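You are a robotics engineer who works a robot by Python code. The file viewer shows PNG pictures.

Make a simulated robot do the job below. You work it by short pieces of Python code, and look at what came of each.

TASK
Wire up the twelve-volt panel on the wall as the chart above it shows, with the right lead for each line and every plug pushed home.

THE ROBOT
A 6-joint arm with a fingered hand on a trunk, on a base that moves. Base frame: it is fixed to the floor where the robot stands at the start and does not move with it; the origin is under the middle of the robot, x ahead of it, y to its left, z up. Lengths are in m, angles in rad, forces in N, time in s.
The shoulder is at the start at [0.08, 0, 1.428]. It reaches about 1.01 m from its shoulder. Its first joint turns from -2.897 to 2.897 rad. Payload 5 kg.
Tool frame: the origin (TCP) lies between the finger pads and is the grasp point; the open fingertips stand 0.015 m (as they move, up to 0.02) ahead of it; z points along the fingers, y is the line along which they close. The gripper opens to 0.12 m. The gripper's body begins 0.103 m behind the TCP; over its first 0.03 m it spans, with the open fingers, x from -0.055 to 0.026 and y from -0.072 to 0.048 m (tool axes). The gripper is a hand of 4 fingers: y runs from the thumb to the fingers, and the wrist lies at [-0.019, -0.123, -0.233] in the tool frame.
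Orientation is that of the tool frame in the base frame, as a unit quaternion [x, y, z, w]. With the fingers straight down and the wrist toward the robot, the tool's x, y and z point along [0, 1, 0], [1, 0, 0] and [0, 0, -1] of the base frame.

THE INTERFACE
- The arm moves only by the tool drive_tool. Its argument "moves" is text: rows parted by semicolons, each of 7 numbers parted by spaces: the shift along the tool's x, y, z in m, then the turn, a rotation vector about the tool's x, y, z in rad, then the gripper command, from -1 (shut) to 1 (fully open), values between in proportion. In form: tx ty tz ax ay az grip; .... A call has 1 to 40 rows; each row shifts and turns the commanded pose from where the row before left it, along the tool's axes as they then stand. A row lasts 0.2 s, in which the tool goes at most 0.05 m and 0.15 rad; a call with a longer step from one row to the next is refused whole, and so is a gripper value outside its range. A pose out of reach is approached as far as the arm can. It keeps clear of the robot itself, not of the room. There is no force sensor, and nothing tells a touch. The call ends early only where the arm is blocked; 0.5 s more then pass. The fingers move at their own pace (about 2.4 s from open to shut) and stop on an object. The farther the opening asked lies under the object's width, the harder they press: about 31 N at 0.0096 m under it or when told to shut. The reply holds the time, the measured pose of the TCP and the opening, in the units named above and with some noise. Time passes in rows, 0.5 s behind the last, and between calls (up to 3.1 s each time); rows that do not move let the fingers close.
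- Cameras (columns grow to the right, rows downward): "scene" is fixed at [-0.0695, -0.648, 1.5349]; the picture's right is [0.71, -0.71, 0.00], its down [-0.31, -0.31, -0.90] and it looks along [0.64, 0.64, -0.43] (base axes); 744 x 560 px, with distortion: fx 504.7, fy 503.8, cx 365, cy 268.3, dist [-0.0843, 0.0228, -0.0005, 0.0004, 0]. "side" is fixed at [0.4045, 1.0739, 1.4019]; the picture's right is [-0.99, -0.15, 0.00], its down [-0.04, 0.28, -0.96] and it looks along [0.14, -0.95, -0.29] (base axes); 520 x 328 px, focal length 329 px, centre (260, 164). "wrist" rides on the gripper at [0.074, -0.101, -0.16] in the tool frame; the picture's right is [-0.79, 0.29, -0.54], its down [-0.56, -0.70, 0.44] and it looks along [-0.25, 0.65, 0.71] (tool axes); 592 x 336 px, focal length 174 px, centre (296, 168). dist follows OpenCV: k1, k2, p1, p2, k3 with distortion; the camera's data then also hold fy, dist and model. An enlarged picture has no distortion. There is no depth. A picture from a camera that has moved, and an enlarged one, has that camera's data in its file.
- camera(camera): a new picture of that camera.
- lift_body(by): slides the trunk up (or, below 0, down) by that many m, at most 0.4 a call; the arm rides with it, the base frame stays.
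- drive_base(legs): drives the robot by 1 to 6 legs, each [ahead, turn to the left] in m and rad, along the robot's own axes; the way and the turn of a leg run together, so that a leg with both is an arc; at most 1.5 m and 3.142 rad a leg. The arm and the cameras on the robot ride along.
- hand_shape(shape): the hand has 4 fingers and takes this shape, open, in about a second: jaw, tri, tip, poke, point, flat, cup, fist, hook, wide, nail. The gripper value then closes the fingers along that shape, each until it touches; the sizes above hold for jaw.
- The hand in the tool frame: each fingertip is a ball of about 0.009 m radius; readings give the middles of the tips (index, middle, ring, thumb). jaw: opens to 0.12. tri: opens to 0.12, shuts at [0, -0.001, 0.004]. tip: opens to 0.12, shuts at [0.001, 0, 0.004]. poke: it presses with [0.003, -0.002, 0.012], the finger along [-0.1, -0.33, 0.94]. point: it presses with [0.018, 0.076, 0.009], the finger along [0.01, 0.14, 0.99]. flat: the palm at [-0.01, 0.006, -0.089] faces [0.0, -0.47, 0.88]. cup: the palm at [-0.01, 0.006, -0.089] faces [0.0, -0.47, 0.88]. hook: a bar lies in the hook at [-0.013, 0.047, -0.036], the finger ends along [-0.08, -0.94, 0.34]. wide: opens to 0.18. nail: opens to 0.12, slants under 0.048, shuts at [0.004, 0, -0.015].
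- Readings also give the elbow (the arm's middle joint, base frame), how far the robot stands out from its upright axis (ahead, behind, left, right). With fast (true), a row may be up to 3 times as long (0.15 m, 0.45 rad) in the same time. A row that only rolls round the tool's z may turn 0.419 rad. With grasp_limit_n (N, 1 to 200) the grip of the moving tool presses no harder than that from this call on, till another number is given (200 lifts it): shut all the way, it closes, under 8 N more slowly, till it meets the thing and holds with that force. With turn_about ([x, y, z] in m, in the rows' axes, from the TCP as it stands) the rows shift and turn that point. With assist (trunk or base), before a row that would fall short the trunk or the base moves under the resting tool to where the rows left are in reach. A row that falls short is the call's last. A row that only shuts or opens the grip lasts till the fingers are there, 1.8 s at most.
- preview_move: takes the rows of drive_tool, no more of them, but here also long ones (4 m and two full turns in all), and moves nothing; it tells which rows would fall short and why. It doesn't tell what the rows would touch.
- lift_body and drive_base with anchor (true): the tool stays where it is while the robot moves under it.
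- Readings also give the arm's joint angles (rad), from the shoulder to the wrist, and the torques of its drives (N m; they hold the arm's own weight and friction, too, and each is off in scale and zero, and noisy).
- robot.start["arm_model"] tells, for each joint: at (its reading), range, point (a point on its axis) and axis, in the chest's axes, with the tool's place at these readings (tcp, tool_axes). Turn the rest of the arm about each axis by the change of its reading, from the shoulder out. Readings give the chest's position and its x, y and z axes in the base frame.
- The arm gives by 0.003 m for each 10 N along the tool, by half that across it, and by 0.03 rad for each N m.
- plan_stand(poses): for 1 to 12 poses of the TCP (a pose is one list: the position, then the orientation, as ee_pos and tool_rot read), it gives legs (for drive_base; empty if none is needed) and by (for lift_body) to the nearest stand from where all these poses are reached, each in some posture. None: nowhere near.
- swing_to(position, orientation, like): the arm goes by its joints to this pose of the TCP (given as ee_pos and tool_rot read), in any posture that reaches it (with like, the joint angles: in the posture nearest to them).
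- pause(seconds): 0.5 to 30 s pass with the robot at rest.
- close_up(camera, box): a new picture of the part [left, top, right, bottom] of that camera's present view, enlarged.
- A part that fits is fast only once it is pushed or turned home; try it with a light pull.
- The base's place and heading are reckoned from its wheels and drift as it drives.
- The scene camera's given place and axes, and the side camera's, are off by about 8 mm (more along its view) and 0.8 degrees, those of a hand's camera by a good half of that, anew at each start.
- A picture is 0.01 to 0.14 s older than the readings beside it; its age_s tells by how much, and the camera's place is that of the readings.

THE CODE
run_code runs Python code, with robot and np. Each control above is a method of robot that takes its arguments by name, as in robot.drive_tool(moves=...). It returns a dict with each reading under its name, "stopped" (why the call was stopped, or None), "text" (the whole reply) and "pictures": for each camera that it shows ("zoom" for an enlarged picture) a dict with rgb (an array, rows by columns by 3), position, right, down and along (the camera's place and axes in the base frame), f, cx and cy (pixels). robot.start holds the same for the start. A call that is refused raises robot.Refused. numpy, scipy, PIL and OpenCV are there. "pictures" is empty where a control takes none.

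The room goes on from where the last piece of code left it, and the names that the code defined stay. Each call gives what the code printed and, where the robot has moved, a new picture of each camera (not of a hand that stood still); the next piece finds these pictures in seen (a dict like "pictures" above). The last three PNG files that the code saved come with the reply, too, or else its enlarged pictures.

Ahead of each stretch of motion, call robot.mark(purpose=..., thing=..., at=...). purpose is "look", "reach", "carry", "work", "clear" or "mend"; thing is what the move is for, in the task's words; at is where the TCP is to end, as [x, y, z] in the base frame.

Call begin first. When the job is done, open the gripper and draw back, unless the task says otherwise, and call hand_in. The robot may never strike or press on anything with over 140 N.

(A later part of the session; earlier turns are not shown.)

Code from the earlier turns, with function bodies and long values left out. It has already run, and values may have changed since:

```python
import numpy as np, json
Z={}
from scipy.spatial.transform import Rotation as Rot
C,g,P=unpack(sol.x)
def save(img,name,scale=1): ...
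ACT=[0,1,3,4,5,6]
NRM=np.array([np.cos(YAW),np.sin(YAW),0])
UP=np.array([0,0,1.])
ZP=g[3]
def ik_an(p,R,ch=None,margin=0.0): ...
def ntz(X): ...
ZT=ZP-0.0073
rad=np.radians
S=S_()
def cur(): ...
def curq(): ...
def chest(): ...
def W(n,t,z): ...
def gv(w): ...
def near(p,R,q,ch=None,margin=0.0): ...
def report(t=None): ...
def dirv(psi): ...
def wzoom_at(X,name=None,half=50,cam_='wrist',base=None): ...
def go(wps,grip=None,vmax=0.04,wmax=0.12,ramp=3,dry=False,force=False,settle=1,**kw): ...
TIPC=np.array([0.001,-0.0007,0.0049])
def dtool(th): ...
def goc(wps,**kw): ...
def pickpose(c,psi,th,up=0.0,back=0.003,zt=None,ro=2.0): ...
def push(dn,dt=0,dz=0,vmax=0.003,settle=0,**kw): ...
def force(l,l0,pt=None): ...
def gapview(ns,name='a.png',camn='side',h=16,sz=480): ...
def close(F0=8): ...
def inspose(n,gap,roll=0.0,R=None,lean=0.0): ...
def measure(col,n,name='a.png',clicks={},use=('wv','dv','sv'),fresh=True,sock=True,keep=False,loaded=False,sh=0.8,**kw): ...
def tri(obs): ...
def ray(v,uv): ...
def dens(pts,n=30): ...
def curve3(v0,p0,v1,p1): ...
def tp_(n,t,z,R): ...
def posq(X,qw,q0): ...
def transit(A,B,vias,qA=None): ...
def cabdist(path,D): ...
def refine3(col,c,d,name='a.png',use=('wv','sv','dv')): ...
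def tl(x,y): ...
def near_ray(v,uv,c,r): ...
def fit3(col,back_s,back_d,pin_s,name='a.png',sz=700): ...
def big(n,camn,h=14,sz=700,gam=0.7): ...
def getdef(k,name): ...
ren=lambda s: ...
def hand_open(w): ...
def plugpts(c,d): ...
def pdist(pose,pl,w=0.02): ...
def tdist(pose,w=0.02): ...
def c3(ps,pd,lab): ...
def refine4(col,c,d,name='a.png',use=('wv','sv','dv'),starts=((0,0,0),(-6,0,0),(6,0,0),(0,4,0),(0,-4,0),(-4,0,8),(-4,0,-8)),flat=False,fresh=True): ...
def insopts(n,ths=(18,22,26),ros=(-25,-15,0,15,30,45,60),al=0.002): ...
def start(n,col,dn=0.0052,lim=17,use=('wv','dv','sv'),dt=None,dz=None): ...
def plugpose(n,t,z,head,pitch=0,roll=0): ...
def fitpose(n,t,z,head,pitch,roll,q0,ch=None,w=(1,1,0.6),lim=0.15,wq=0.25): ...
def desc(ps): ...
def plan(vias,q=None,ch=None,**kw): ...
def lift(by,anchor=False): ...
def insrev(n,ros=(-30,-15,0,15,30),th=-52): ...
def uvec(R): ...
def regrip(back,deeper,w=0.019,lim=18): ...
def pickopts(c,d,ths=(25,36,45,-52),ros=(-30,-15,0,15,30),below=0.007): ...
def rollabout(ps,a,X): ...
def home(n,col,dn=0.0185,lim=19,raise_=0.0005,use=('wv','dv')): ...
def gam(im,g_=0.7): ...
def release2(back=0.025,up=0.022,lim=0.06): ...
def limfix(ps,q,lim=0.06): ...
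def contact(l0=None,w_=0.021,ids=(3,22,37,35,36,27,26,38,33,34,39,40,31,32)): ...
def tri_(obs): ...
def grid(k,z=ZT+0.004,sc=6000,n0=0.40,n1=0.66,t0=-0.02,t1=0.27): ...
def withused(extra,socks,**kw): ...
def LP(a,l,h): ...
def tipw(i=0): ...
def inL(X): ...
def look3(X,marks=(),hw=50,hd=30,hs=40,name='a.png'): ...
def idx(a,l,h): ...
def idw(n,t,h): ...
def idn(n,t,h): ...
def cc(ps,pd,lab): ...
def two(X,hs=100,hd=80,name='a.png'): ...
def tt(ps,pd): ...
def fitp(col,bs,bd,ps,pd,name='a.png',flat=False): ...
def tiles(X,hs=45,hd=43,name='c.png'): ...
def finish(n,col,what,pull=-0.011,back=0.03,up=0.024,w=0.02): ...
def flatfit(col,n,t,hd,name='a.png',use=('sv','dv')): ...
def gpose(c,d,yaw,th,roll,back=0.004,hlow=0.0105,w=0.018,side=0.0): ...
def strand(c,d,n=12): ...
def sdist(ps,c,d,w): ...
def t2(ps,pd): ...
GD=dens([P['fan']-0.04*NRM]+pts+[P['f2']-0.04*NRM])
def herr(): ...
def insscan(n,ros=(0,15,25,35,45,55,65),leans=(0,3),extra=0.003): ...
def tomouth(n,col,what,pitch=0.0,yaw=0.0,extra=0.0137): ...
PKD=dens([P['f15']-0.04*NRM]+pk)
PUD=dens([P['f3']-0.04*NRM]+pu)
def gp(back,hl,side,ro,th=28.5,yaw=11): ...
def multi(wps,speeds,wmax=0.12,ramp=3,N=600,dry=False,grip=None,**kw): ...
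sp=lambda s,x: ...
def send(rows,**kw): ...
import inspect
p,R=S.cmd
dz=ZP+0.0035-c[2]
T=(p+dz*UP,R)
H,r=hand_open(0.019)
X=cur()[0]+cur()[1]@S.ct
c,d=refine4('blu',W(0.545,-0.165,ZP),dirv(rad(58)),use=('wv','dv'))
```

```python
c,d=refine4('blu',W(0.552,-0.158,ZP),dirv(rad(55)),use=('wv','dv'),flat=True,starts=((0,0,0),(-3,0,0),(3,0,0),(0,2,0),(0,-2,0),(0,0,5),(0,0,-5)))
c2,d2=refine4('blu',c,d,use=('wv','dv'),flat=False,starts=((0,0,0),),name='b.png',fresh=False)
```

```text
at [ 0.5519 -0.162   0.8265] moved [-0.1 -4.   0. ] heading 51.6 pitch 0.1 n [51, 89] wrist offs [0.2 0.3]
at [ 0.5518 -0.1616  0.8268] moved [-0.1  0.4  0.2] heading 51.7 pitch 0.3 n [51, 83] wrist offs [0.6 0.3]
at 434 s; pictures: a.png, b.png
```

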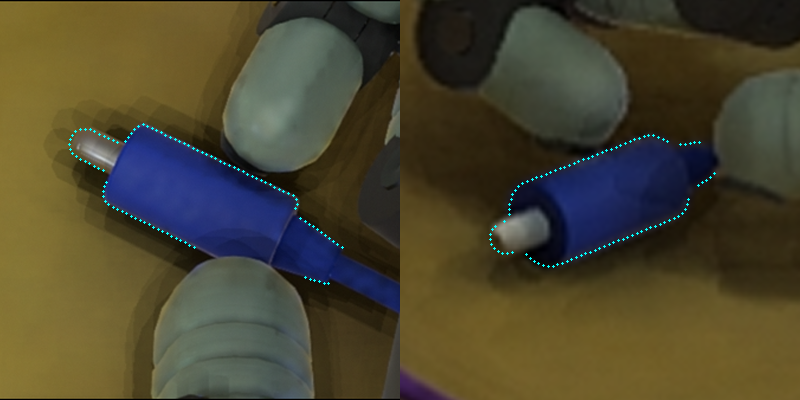

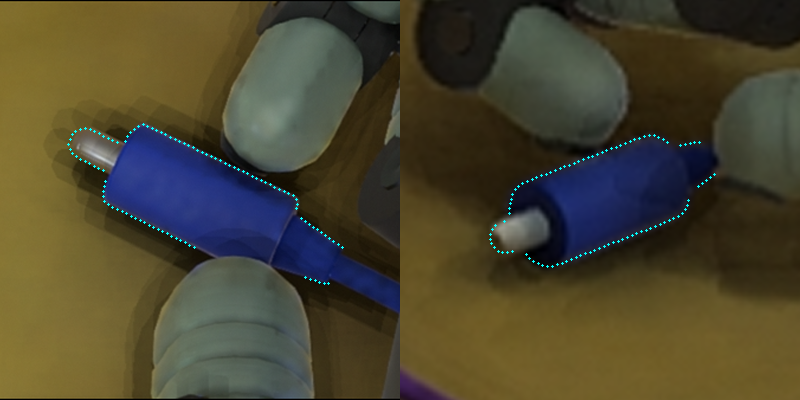

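```python
psi=np.arctan2(d[1],d[0])
for th in (28,29,30,31,32):
    pg,Rg=pickpose(c,psi,rad(th),up=-0.001,back=0.0045)
    H,r=hand_open(0.005);z=((pg+H@Rg.T)[:,2]-r-ZT);q=near(pg,Rg,curq())
    print(th,np.argsort(z)[:4],(np.sort(z)[:4]*1000).round(1),q.round(2),cabdist([(pg,Rg)],PKD))
print(ntz(PKD[::max(1,len(PKD)//25)]) if False else [ntz(x).round(3).tolist() for x in PKD[::max(1,len(PKD)//16)]])
sv=(S.th,S.dt,S.ct)
for th in (26,28,30):
    S.th=rad(th);S.dt=dtool(S.th);S.ct=TIPC+0.0045*S.dt+0.005*np.array([-np.sin(S.th),0,np.cos(S.th)]);print(th);insscan('f10',ros=(-10,-5,0,5,10,15,25))
S.th,S.dt,S.ct=sv
```

```text
28 [35 36 37 22] [-0.6 -0.4  1.6  4. ] [ 0.66 -0.06  0.    1.68  0.47 -0.93  0.02] [0.005]
29 [35 36 37 30] [-0.5 -0.4  1.5  3.7] [ 0.67 -0.06  0.    1.67  0.5  -0.93  0.01] [0.004]
30 [35 36 37 30] [-0.5 -0.4  1.4  2.8] [ 0.67 -0.06  0.    1.67  0.53 -0.93 -0.  ] [0.003]
31 [35 36 37 30] [-0.5 -0.4  1.4  2. ] [ 0.68 -0.06  0.    1.66  0.55 -0.93 -0.02] [0.003]
32 [35 36 30 31] [-0.5 -0.4  1.1  1.1] [ 0.69 -0.06  0.    1.65  0.58 -0.92 -0.03] [0.002]
[[0.653, -0.257, 0.984], [0.633, -0.254, 0.976], [0.614, -0.253, 0.964], [0.596, -0.254, 0.948], [0.578, -0.256, 0.928], [0.562, -0.258, 0.904], [0.548, -0.26, 0.88], [0.535, -0.261, 0.857], [0.522, -0.259, 0.839], [0.508, -0.25, 0.829], [0.492, -0.234, 0.823], [0.473, -0.21, 0.821], [0.459, -0.181, 0.823], [0.445, -0.152, 0.825], [0.434, -0.125, 0.826], [0.423, -0.1, 0.827], [0.414, -0.081, 0.828]]
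26
f10 lean 0  | -10: 3(3,1) | -5: 3(3,1) | 0: 3(3,1) | 5: 3(3,1) | 10: 1(25,14) | 15: -4(25,14) | 25: -9(25,14)
f10 lean 3  | -10: 8(27,0) | -5: 8(27,0) | 0: 8(27,0) | 5: 4(25,14) | 10: -1(25,14) | 15: -6(25,14) | 25: -10(25,14)
28
f10 lean 0  | -10: 8(27,0) | -5: 8(27,0) | 0: 8(27,0) | 5: 5(25,14) | 10: 1(25,14) | 15: -4(25,14) | 25: -9(25,14)
f10 lean 3  | -10: 8(27,0) | -5: 8(27,0) | 0: 8(27,0) | 5: 3(25,14) | 10: -2(25,14) | 15: -6(25,14) | 25: -10(25,14)
30
f10 lean 0  | -10: 9(27,0) | -5: 9(27,0) | 0: 9(27,0) | 5: 5(25,14) | 10: 0(25,14) | 15: -5(25,14) | 25: -9(25,14)
f10 lean 3  | -10: 8(27,0) | -5: 8(27,0) | 0: 8(25,14) | 5: 3(25,14) | 10: -2(25,14) | 15: -7(25,14) | 25: -9(25,14)
at 434 s; pictures: none, as the robot has not moved
```

```python
S.bias=(np.zeros(3),np.eye(3))
pg,Rg=pickpose(c,psi,rad(30.5),up=-0.001,back=0.0045)
robot.mark(purpose='mend',thing='blue lead: pinch the plug anew',at=pg.round(3).tolist())
S.th=rad(30.5);S.L0=S.log[-1];S.pg=(pg,Rg)
go([(pg+0.008*UP,Rg),(pg,Rg)],vmax=0.008,ramp=2,settle=0)
S.dt=dtool(S.th);S.ct=TIPC+0.0045*S.dt+Rg.T@np.array([0,0,-0.0055])
print('force',force(S.log[-1],S.L0)[0]);print(ntz(tipw(0)),ntz(tipw(3)))
look3(c,hw=45,hd=25,hs=40)
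```

```text
rows 4 max joint step 0.11 limit margin 0.88 clearance 0.002 (row,sphere,box (3, 30, 6)) q_end [ 0.68 -0.06  0.    1.66  0.54 -0.93 -0.01]
t=435.3 ntz [ 0.5515 -0.1625  0.8155] open 0.0199 err mm [-1.2 -0.3  2.7] rot [-2. -0. -2.] tips [0.0035, 0.0193, -0.0148] [0.0032, -0.0194, -0.0171]
force [ 1.9 -0.8 -6.1]
[ 0.5643 -0.1769  0.8307] [ 0.5317 -0.156   0.8311]
at 435 s; pictures: scene, wrist, side, a.png
```

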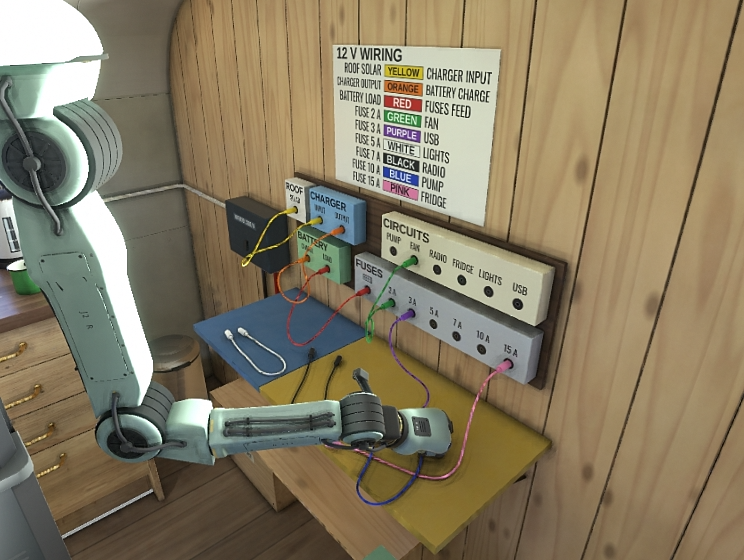

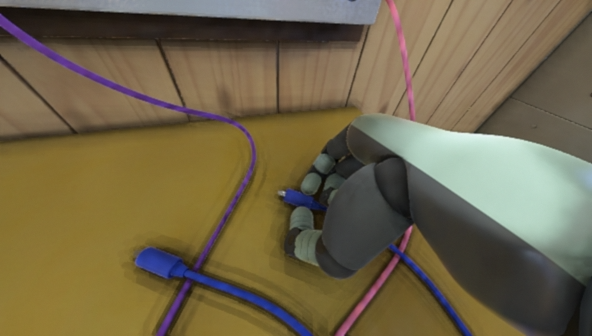

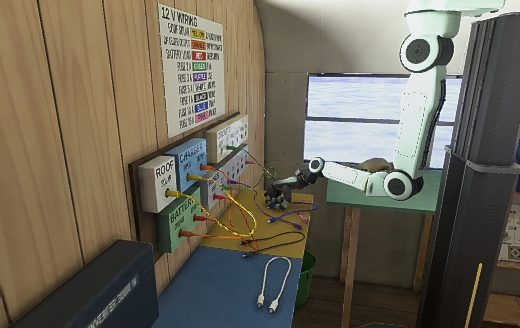

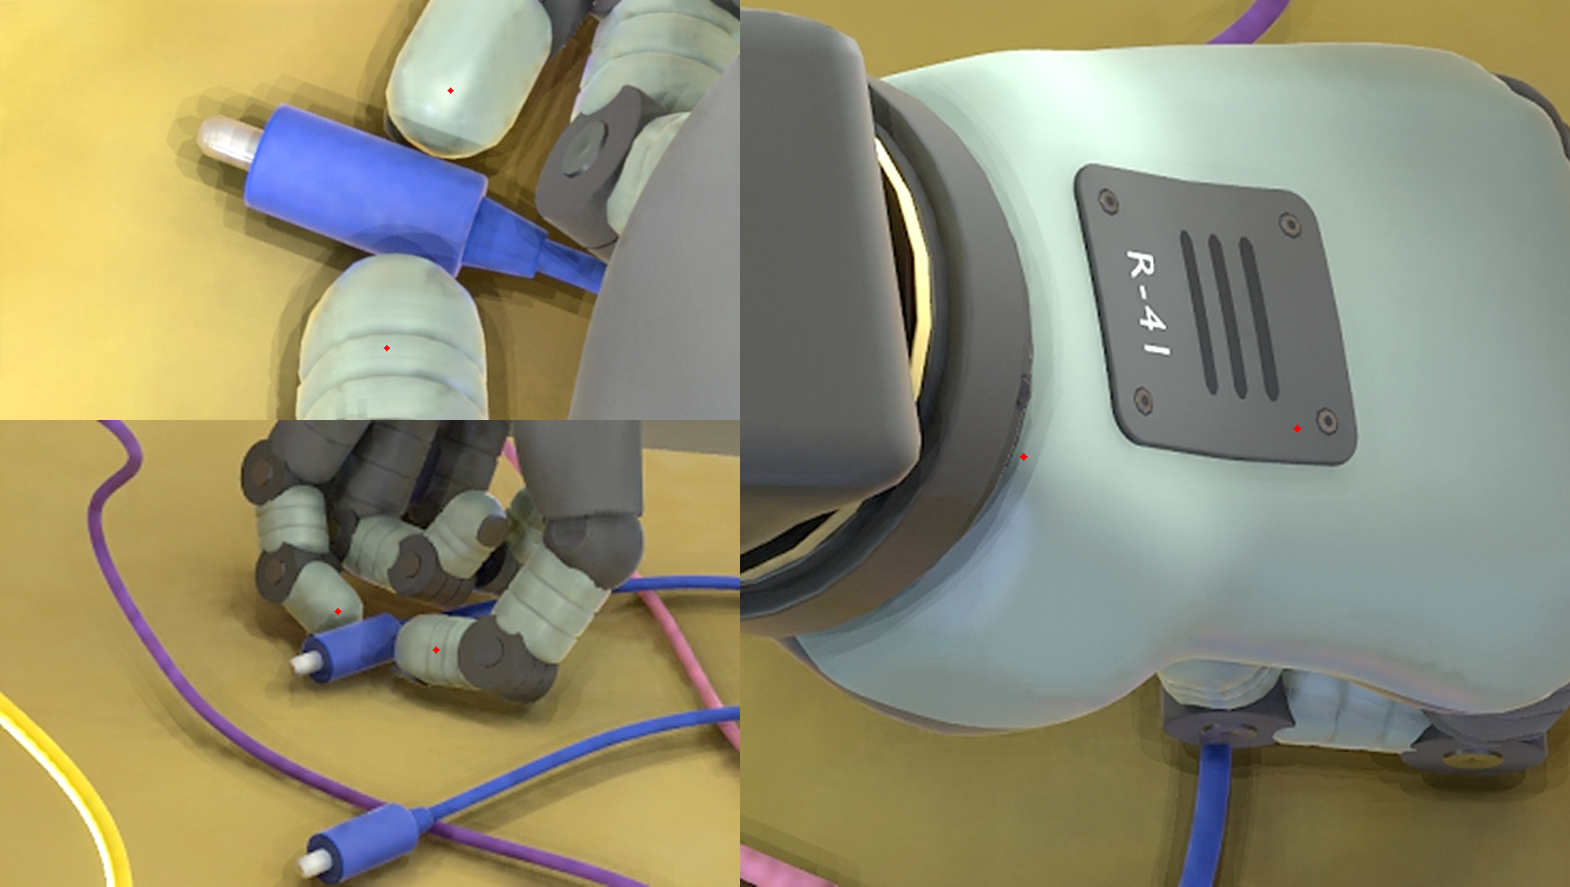

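```python
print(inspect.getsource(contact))
print(contact(S.log[-1],S.L0))
c,d=refine4('blu',c,d,use=('wv','dv'),flat=False,starts=((0,0,0),(2,0,0),(0,0,4)))
m=(tipw(0)+tipw(3))/2;print('along',(c-m)@d*1000,'lat',(c-m)@np.cross(UP,d)*1000,'below',(m-c)[2]*1000)
```

```text
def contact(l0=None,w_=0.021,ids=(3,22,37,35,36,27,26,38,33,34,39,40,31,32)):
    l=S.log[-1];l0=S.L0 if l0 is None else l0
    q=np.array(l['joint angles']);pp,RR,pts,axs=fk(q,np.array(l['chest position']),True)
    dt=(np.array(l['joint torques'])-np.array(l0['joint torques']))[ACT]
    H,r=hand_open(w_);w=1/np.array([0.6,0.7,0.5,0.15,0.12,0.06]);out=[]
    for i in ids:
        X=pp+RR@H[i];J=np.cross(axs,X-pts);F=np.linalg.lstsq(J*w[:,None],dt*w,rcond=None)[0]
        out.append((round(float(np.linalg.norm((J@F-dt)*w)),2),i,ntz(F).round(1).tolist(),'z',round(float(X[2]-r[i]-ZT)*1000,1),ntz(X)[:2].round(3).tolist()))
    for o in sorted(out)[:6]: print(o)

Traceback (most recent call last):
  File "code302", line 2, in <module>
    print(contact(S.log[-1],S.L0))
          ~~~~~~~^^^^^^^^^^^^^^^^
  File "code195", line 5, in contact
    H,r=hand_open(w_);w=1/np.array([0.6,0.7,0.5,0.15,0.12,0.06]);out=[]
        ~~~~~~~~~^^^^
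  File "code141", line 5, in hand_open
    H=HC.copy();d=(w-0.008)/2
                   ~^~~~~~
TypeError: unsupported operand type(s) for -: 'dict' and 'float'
at 435 s; pictures: none, as the robot has not moved
```

```python
contact()
c,d=refine4('blu',c,d,use=('wv','dv'),flat=False,starts=((0,0,0),(2,0,0),(0,0,4)))
m=(tipw(0)+tipw(3))/2;print('along',(c-m)@d*1000,'lat',(c-m)@np.cross(UP,d)*1000,'below',(m-c)[2]*1000)
```

```text
(2.45, 35, [1.8, -1.3, -5.9], 'z', 2.1, [0.566, -0.175])
(2.47, 34, [1.3, -1.6, -6.2], 'z', 9.1, [0.537, -0.186])
(2.54, 36, [1.8, -0.5, -6.3], 'z', 1.7, [0.532, -0.154])
(2.67, 32, [0.9, -2.0, -6.4], 'z', 6.3, [0.519, -0.201])
(2.72, 37, [1.7, -0.3, -6.3], 'z', 3.5, [0.519, -0.148])
(2.8, 27, [1.7, -1.5, -5.7], 'z', 7.4, [0.575, -0.186])
at [ 0.555  -0.1589  0.8285] moved [3.  3.1 2. ] heading 56.3 pitch 4.1 n [48, 63] wrist offs [2.1 2. ]
along 9.820112670224892 lat -2.2942159323114684 below 2.4161363010338777
at 435 s; pictures: a.png
```

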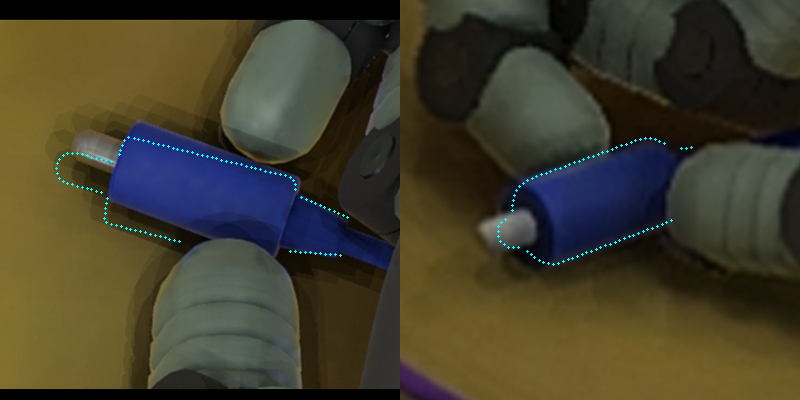

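```python
c,d=refine4('blu',W(0.5545,-0.160,ZP),dirv(rad(50)),use=('wv','dv'),flat=True,starts=((0,0,0),(-2,0,0),(2,0,0),(0,1.5,0),(0,-1.5,0),(0,0,3),(0,0,-3)))
m=(tipw(0)+tipw(3))/2;print('along',(c-m)@d*1000,'lat',(c-m)@np.cross(UP,d)*1000,'below',(m-c)[2]*1000)
```

```text
at [ 0.5559 -0.1628  0.8266] moved [ 1.4 -2.8  0.1] heading 45.4 pitch -0.1 n [63, 73] wrist offs [-0.5  0.7]
along 7.944862634139838 lat -3.6215666555351023 below 4.356385024362086
at 435 s; pictures: a.png
```

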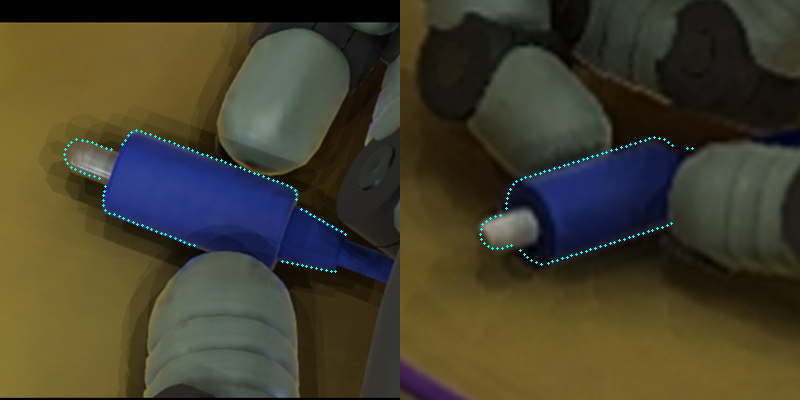

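```python
psi=rad(47.5)
pg,Rg=pickpose(c,psi,rad(30),up=-0.0003,back=0.004)
S.th=rad(30);S.pg=(pg,Rg)
robot.mark(purpose='mend',thing='blue lead: pinch the plug anew',at=pg.round(3).tolist())
go([((S.cmd[0]+pg)/2+0.004*UP,Rg),(pg,Rg)],vmax=0.004,ramp=1,settle=0)
S.dt=dtool(S.th);S.ct=TIPC+0.0045*S.dt+Rg.T@np.array([0,0,-0.0055])
print('force',force(S.log[-1],S.L0)[0]);print(ntz(tipw(0)),ntz(tipw(3)))
c,d=refine4('blu',c,d,use=('wv','dv'),flat=True,starts=((0,0,0),(-2,0,0),(2,0,0),(0,1.5,0),(0,-1.5,0),(0,0,3),(0,0,-3),(2,-1.5,-3)))
m=(tipw(0)+tipw(3))/2;print('along',(c-m)@d*1000,'lat',(c-m)@np.cross(UP,d)*1000,'below',(m-c)[2]*1000)
```

```text
rows 3 max joint step 0.08 limit margin 0.88 clearance 0.004 (row,sphere,box (2, 30, 6)) q_end [ 0.65 -0.07  0.    1.68  0.46 -0.88  0.1 ]
t=436.1 ntz [ 0.556  -0.1626  0.8161] open 0.02 err mm [-0.9  0.2  2.6] rot [ 0.  2. -2.] tips [0.0035, 0.0193, -0.0148] [0.0032, -0.0202, -0.0173]
force [ 4.4 -1.4 -8.1]
[ 0.5679 -0.1778  0.8313] [ 0.5361 -0.1542  0.832 ]
at [ 0.5574 -0.162   0.8266] moved [1.5 0.8 0. ] heading 44.5 pitch -0.1 n [42, 68] wrist offs [-1.7  0.5]
along 6.561915520622208 lat -1.3457621216220088 below 5.030423400205319
at 436 s; pictures: scene, wrist, side, a.png
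```

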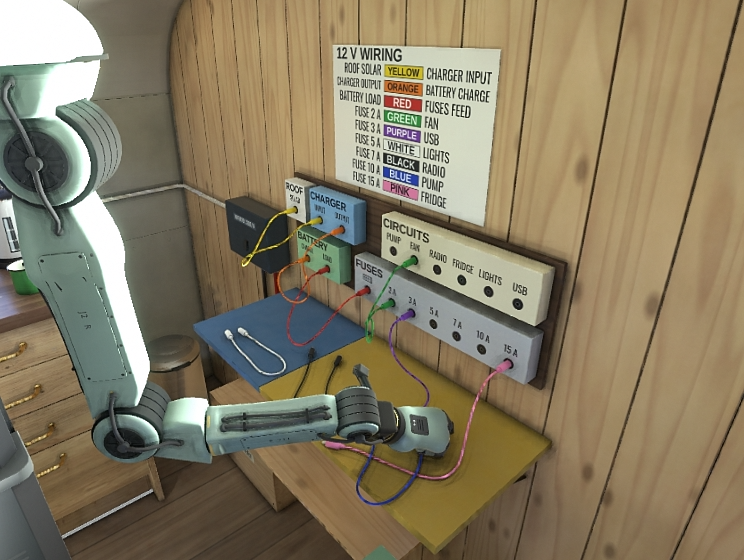

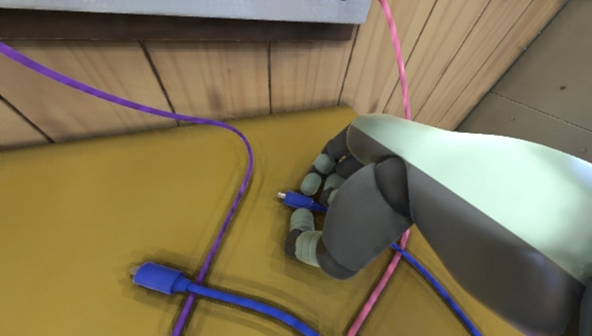

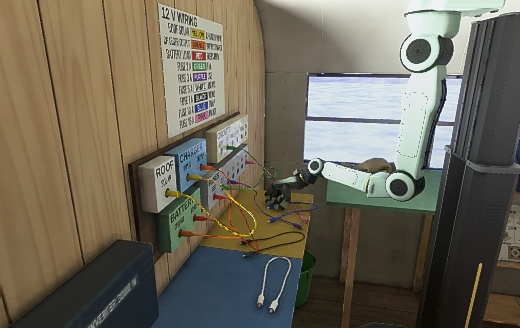

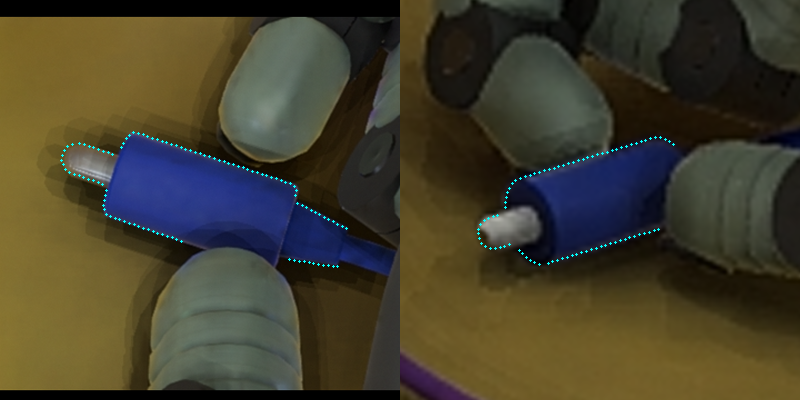

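```python
close(11)
S.ct=TIPC+0.006*S.dt+Rg.T@np.array([0,0,-0.0055])
f=measure('blu',None,use=('wv','dv'),loaded=True)
```

```text
t=437.4 ntz [ 0.5552 -0.1624  0.8141] open 0.0086 tips [0.0049, 0.011, -0.015] [0.0039, -0.0163, -0.0181]
force [ 0.2 -1.9 -3.5] tips over plug axis mm [3.4, 4.7]
others []
dir [0.584 0.81  0.05 ] hand err [ 0.6 -0.3  1. ] n [58, 51] sd tip [0.28 0.89 0.49] tip-sock mm None
plug centre from tips mm: along 7.0 side -0.5 below 5.4 tips apart 27.5 tilt 27.0
at 437 s; pictures: scene, wrist, side, a.png
```

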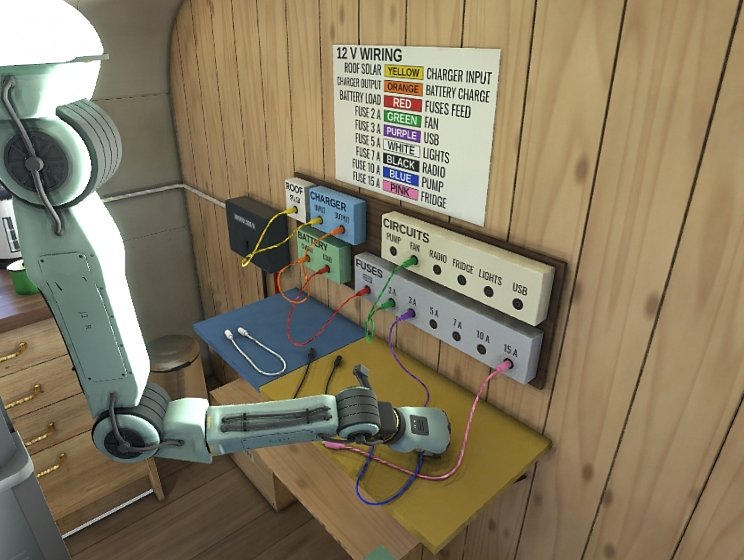

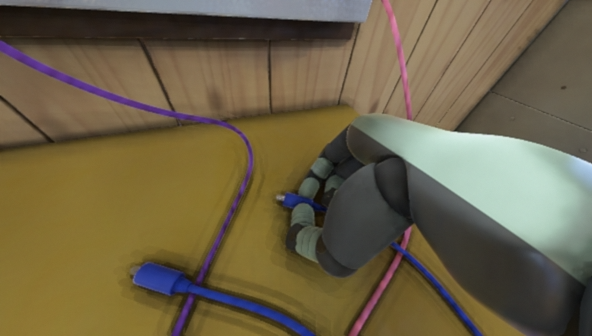

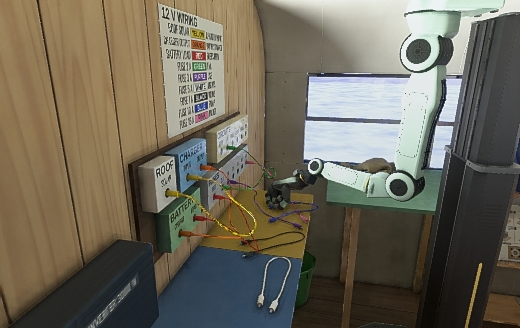

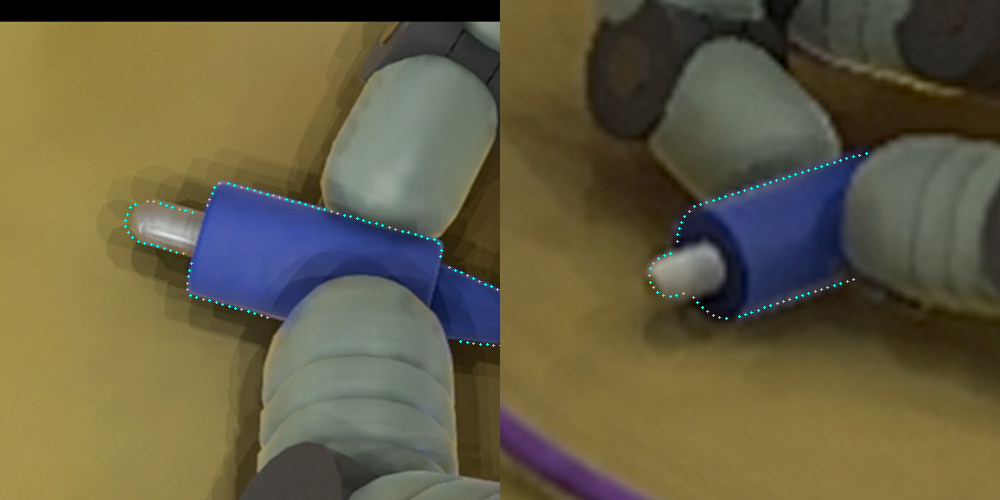

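```python
print(np.degrees(S.th),S.dt,S.ct)
insscan('f10',ros=(-10,-5,0,5,10,15))
for ro in (0,4,8):
    B=inspose('f10',0.018,roll=rad(ro),lean=rad(1.5));print(ro,[q.round(2) for q in ik_an(*B,chest(),0.05)],cabdist([B,(B[0]+0.03*NRM,B[1])],PKD))
B=inspose('f10',0.018,roll=rad(3),lean=rad(1.5))
v=plan([(0.565,-0.163,0.855,42,0,0),(0.585,-0.172,0.92,22,2,2),(0.62,-0.186,0.972,4,2,3)])
path=multi(v+[B],lambda s,x:0.016,dry=True)
print(len(path),cabdist(path,PKD),cabdist(path,PUD),cabdist(path,GD))
q=curq()
for p_ in path:
    q=near(*p_,q);print(q[ACT].round(2),desc(p_))
```

```text
29.999999999999996 [ 0.8903 -0.0491  0.4528] [ 0.0082 -0.0032 -0.0086]
f10 lean 0  | -10: 3(3,1) | -5: 3(3,1) | 0: 3(3,1) | 5: 3(3,1) | 10: -0(25,14) | 15: -5(25,14)
f10 lean 3  | -10: 12(27,0) | -5: 12(27,0) | 0: 7(25,14) | 5: 2(25,14) | 10: -3(25,14) | 15: -7(25,14)
0 [array([ 0.23,  0.23,  0.  ,  1.81,  2.56,  1.48, -1.65]), array([ 0.23,  0.23,  0.  ,  1.81, -0.58, -1.48,  1.49])] [0.023, 0.018]
4 [array([ 0.26,  0.24,  0.  ,  1.82,  2.64,  1.52, -1.67]), array([ 0.26,  0.24,  0.  ,  1.82, -0.51, -1.52,  1.48])] [0.019, 0.014]
8 [array([ 0.29,  0.26,  0.  ,  1.82,  2.71,  1.55, -1.67]), array([ 0.29,  0.26,  0.  ,  1.82, -0.43, -1.55,  1.47])] [0.015, 0.01]
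[ 0.565 -0.163  0.855] head 45 pitch 3 roll -0 [ 0.61 -0.06  1.77  0.32 -0.95  0.32]
[ 0.585 -0.172  0.92 ] head 25 pitch 5 roll 2 [ 0.47 -0.04  1.94 -0.05 -1.1   0.91]
[ 0.62  -0.186  0.972] head 7 pitch 5 roll 3 [ 0.33  0.09  1.95 -0.36 -1.34  1.32]
rows 15 max joint step 0.14 limit margin 0.50 clearance 0.008 (row,sphere,box (0, 30, 6)) q_end [ 0.26  0.24  0.    1.82 -0.52 -1.51  1.48]
15 [0.006, 0.008, 0.012, 0.016, 0.021, 0.021, 0.017, 0.013, 0.012, 0.014, 0.017, 0.019, 0.02, 0.021, 0.02] [0.059, 0.061, 0.065, 0.07, 0.07, 0.065, 0.062, 0.062, 0.065, 0.071, 0.078, 0.085, 0.093, 0.098, 0.101] [0.08, 0.073, 0.066, 0.06, 0.058, 0.061, 0.067, 0.074, 0.083, 0.084, 0.082, 0.079, 0.08, 0.08, 0.08]
[ 0.64 -0.07  1.69  0.43 -0.89  0.14] [ 0.557 -0.159  0.83 ] head 49 pitch 3 roll -2
[ 0.63 -0.07  1.72  0.39 -0.91  0.21] [ 0.56  -0.161  0.839] head 48 pitch 3 roll -1
[ 0.61 -0.06  1.76  0.32 -0.95  0.31] [ 0.565 -0.163  0.854] head 45 pitch 3 roll -0
[ 0.58 -0.07  1.81  0.24 -0.97  0.45] [ 0.569 -0.165  0.868] head 41 pitch 4 roll 0
[ 0.55 -0.07  1.85  0.15 -0.99  0.59] [ 0.573 -0.167  0.883] head 36 pitch 4 roll 1
[ 0.52 -0.06  1.89  0.07 -1.03  0.72] [ 0.577 -0.168  0.898] head 32 pitch 5 roll 1
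[ 0.49 -0.05  1.92 -0.01 -1.07  0.84] [ 0.582 -0.171  0.912] head 28 pitch 5 roll 2
[ 0.46 -0.03  1.95 -0.09 -1.12  0.96] [ 0.588 -0.173  0.926] head 23 pitch 5 roll 2
[ 0.42 -0.01  1.96 -0.17 -1.18  1.06] [ 0.595 -0.176  0.939] head 19 pitch 5 roll 2
[ 0.39  0.02  1.97 -0.23 -1.23  1.15] [ 0.602 -0.179  0.952] head 15 pitch 5 roll 3
[ 0.36  0.06  1.96 -0.3  -1.29  1.24] [ 0.611 -0.183  0.964] head 11 pitch 5 roll 3
[ 0.32  0.11  1.94 -0.38 -1.36  1.34] [ 0.623 -0.187  0.974] head 6 pitch 5 roll 3
[ 0.29  0.17  1.89 -0.46 -1.44  1.41] [ 0.636 -0.19   0.98 ] head 1 pitch 3 roll 3
[ 0.27  0.22  1.84 -0.5  -1.49  1.45] [ 0.646 -0.192  0.983] head -2 pitch 2 roll 3
[ 0.26  0.24  1.82 -0.52 -1.51  1.48] [ 0.651 -0.193  0.984] head -3 pitch 1 roll 3
at 437 s; pictures: none, as the robot has not moved
```

```python
B=inspose('f10',0.018,roll=rad(2),lean=rad(1.5))
robot.mark(purpose='carry',thing='blue lead: first plug to FUSE 10 A',at=B[0].round(3).tolist())
S.L0=S.log[-1]
path=multi(v+[B],lambda s,x:0.016,grasp_limit_n=13)
f=measure('blu','f10')
```

```text
rows 15 max joint step 0.14 limit margin 0.51 clearance 0.008 (row,sphere,box (0, 30, 6)) q_end [ 0.25  0.24  0.    1.81 -0.54 -1.5   1.48]
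t=440.9 ntz [ 0.6469 -0.1958  0.9717] open 0.0064 err mm [-1.2  0.3 -0.7] rot [-1.  1. -6.] tips [0.0054, 0.0109, -0.0146] [0.0029, -0.0163, -0.0167]
landmark f15 [0.3 0.2] [99]
socket in wrist view (array([2.8, 8. ]), 0.61) others ['f7', 'f15_p']
dir [0.999 0.019 0.026] hand err [ 1.  -1.4  0.1] n [84, 39] sd tip [0.11 0.22 0.15] tip-sock mm [-17.1  -1.5  -2.8]
plug centre from tips mm: along 7.2 side -0.1 below 7.1 tips apart 27.4 tilt 26.7
at 441 s; pictures: scene, wrist, side, a.png
```

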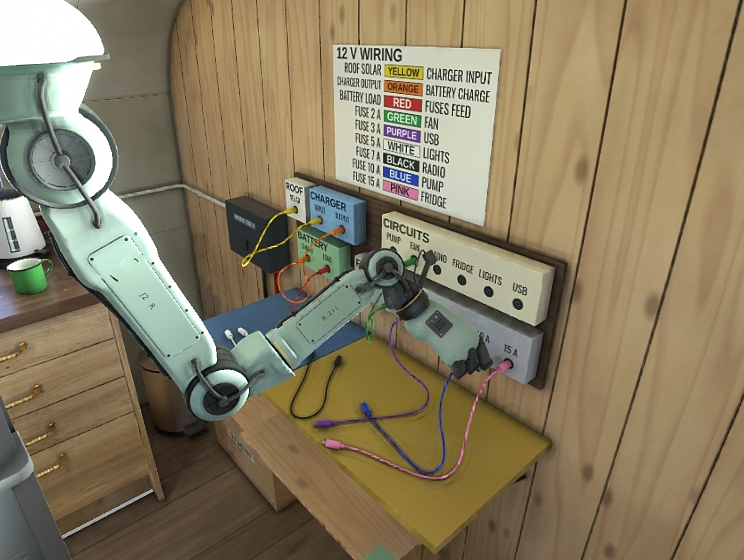

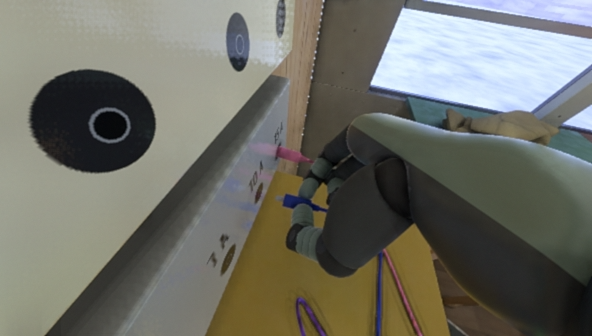

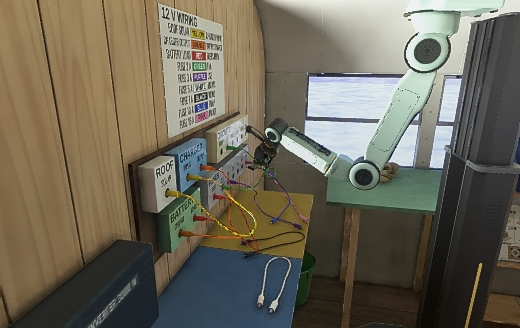

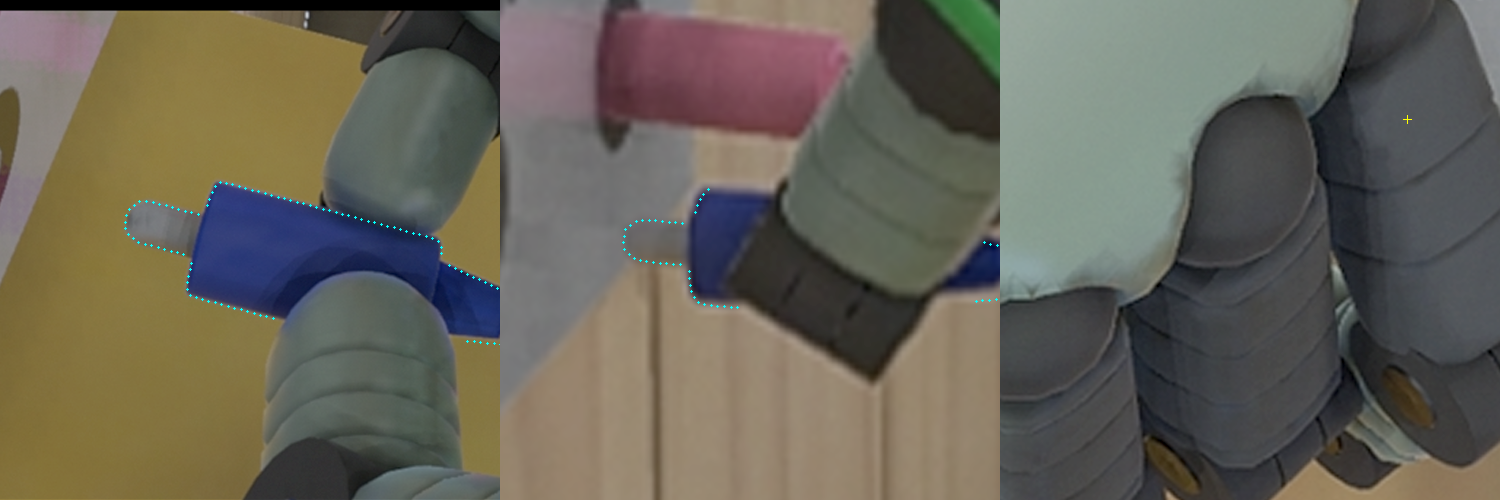

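```python
f=tomouth('f10','blu','blue lead: push the plug into FUSE 10 A',pitch=1.2,yaw=0.5)
```

```text
q [ 0.24  0.28  0.    1.77 -0.56 -1.51  1.5 ] clear at home (np.float64(0.008170064111345146), (np.int64(3), np.int64(1)))
rows 2 max joint step 0.02 limit margin 0.50 clearance 0.015 (row,sphere,box (1, 25, 15)) q_end [ 0.24  0.28  0.    1.77 -0.56 -1.51  1.5 ]
t=441.7 ntz [ 0.6617 -0.1951  0.9735] open 0.0064 err mm [-1.4 -0.7 -1.8] rot [-3. -2. -6.] tips [0.0054, 0.0109, -0.0146] [0.0029, -0.0163, -0.0167]
socket in wrist view (array([3.9, 5.5]), 0.38) others []
dir [1.    0.007 0.022] hand err [ 0.8 -0.5  0.7] n [85, 40, 91, 41] sd tip [0.12 0.23 0.17] tip-sock mm [-2.3  0.3 -0.3]
plug centre from tips mm: along 7.2 side 0.0 below 7.3 tips apart 27.4 tilt 26.8
at 442 s; pictures: scene, wrist, side, a.png
```

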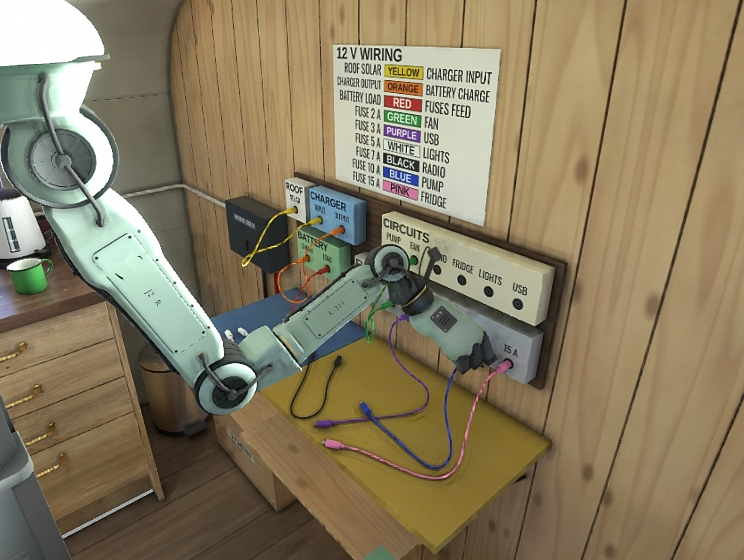

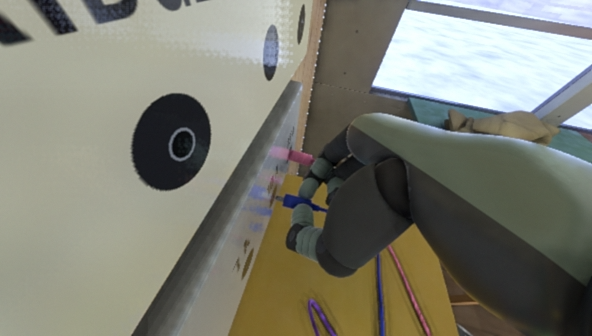

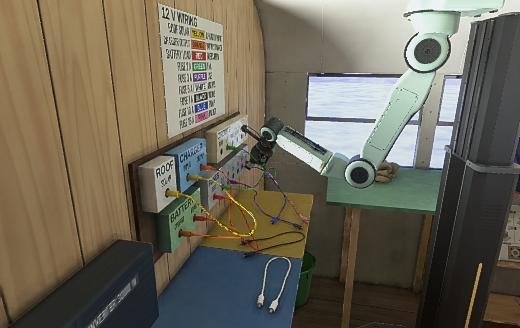

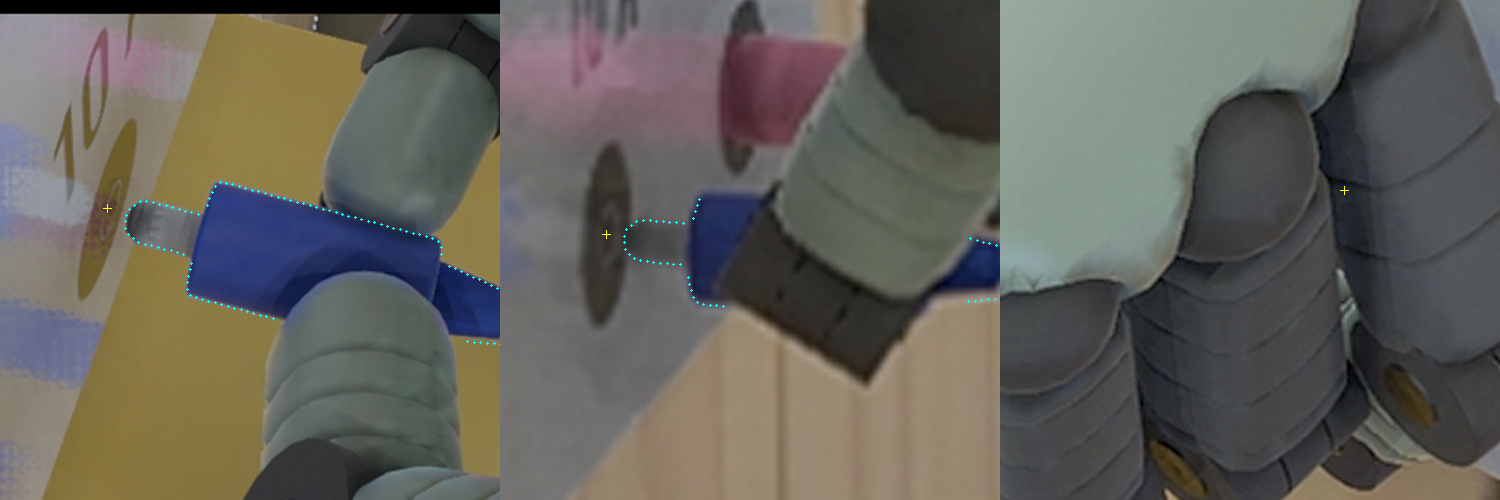

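```python
f=home('f10','blu',dn=0.0175)
```

```text
rows 7 max joint step 0.01 limit margin 0.50 clearance 0.002 (row,sphere,box (6, 3, 1)) q_end [ 0.23  0.32  0.    1.7  -0.56 -1.5   1.51]
t=443.5 ntz [ 0.676  -0.1959  0.974 ] open 0.0054 err mm [-7.  -1.2 -2.2] rot [-1. -1. -6.] tips [0.0048, 0.0102, -0.0142] [0.0011, -0.0152, -0.0169]
force [15.6 -3.6  1.9]
others []
dir [ 0.997  0.003 -0.078] hand err [ 0.1 -0.2  0.7] n [66, 7] sd tip [0.79 1.25 1.79] tip-sock mm [ 8.  -0.8 -3.1]
plug centre from tips mm: along 6.2 side -0.0 below 6.4 tips apart 25.8 tilt 32.5
at 444 s; pictures: scene, wrist, side, b.png, a.png
```

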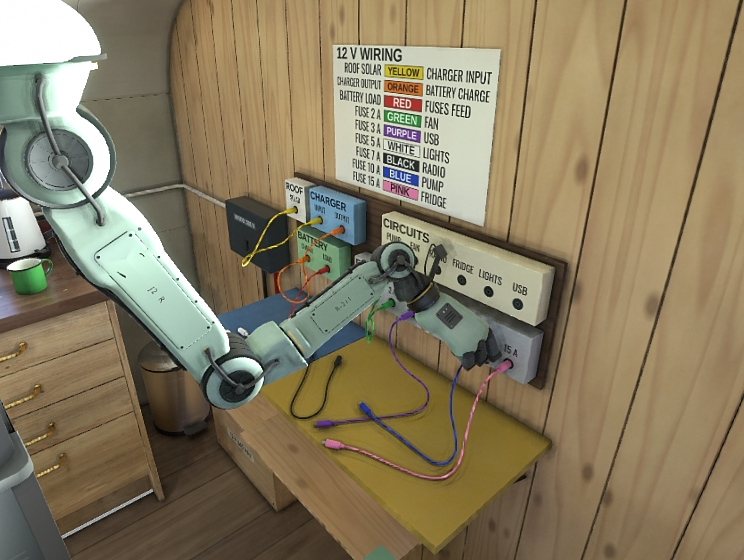

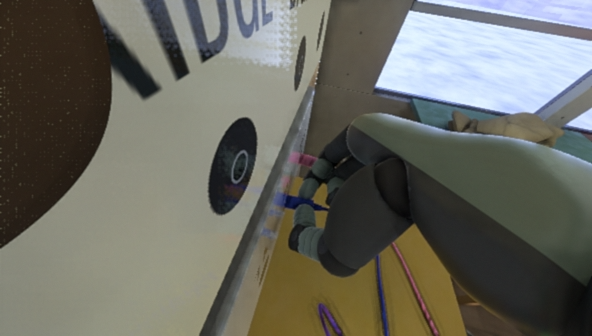

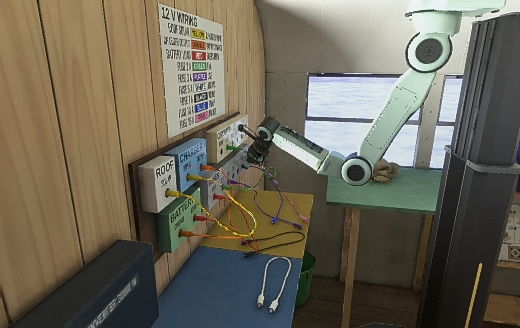

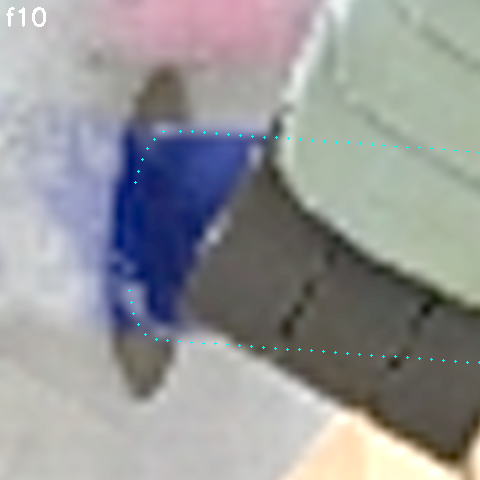

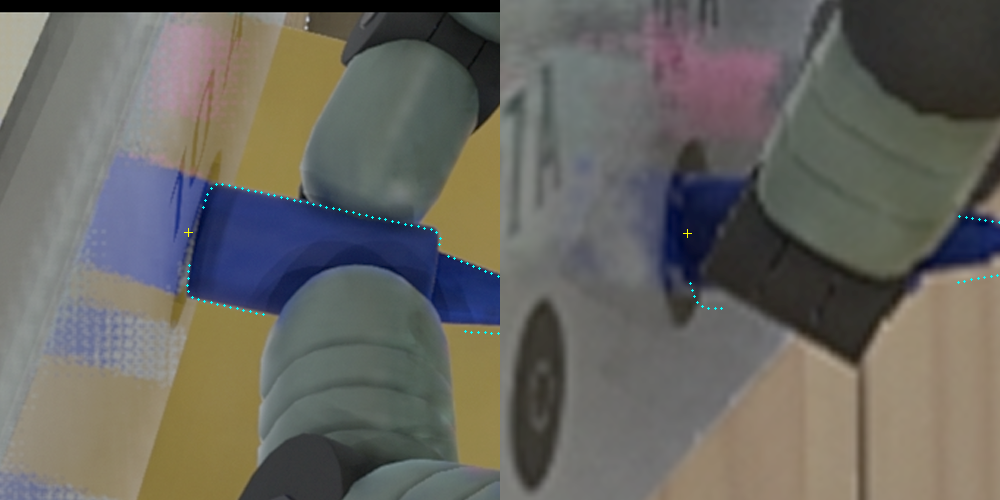

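```python
gapview(['f10'],name='b.png',camn='wrist',h=16)
wzoom_at(P['f10'],'wv',half=22);save(gam(Z['wv']['rgb']),'a.png',2)
```

```text
at 444 s; pictures: b.png, a.png
```

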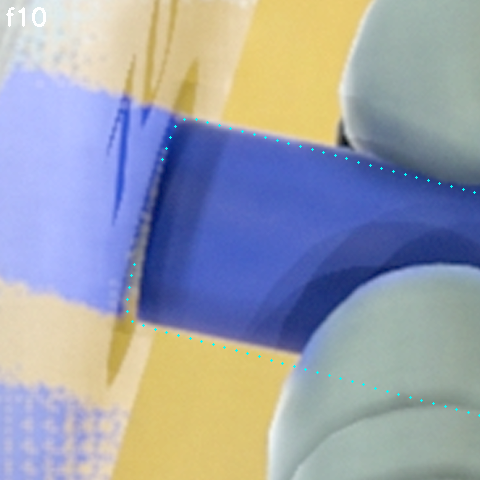

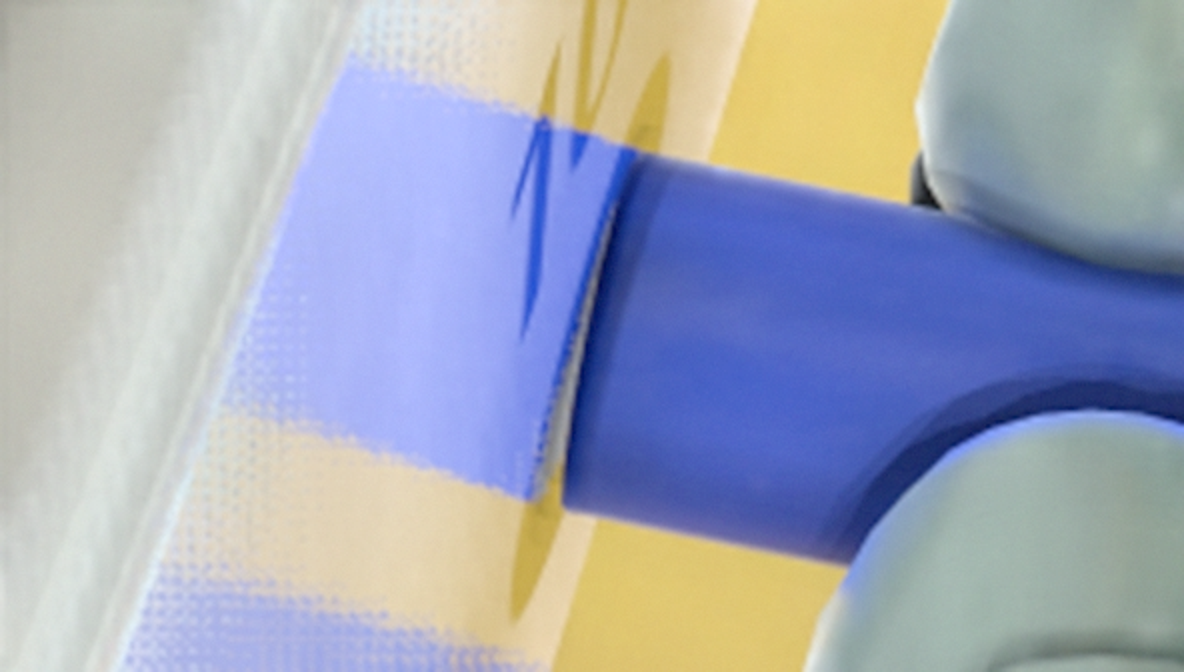

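```python
push(0.001,0.0025);print('force',force(S.log[-1],S.L0)[0])
wzoom_at(P['f10'],'wv',half=22);save(gam(Z['wv']['rgb']),'a.png',2)
```

```text
rows 1 max joint step 0.02 limit margin 0.51 clearance 0.001 (row,sphere,box (0, 3, 1)) q_end [ 0.22  0.33  0.    1.69 -0.56 -1.5   1.52]
t=444.0 ntz [ 0.6773 -0.1943  0.9761] open 0.0053 err mm [-6.6 -2.1 -0.1] rot [-3.  0. -6.] tips [0.005, 0.011, -0.0139] [0.0011, -0.0152, -0.0169]
force [14.8 -0.1  3. ]
at 444 s; pictures: scene, wrist, side, a.png
```

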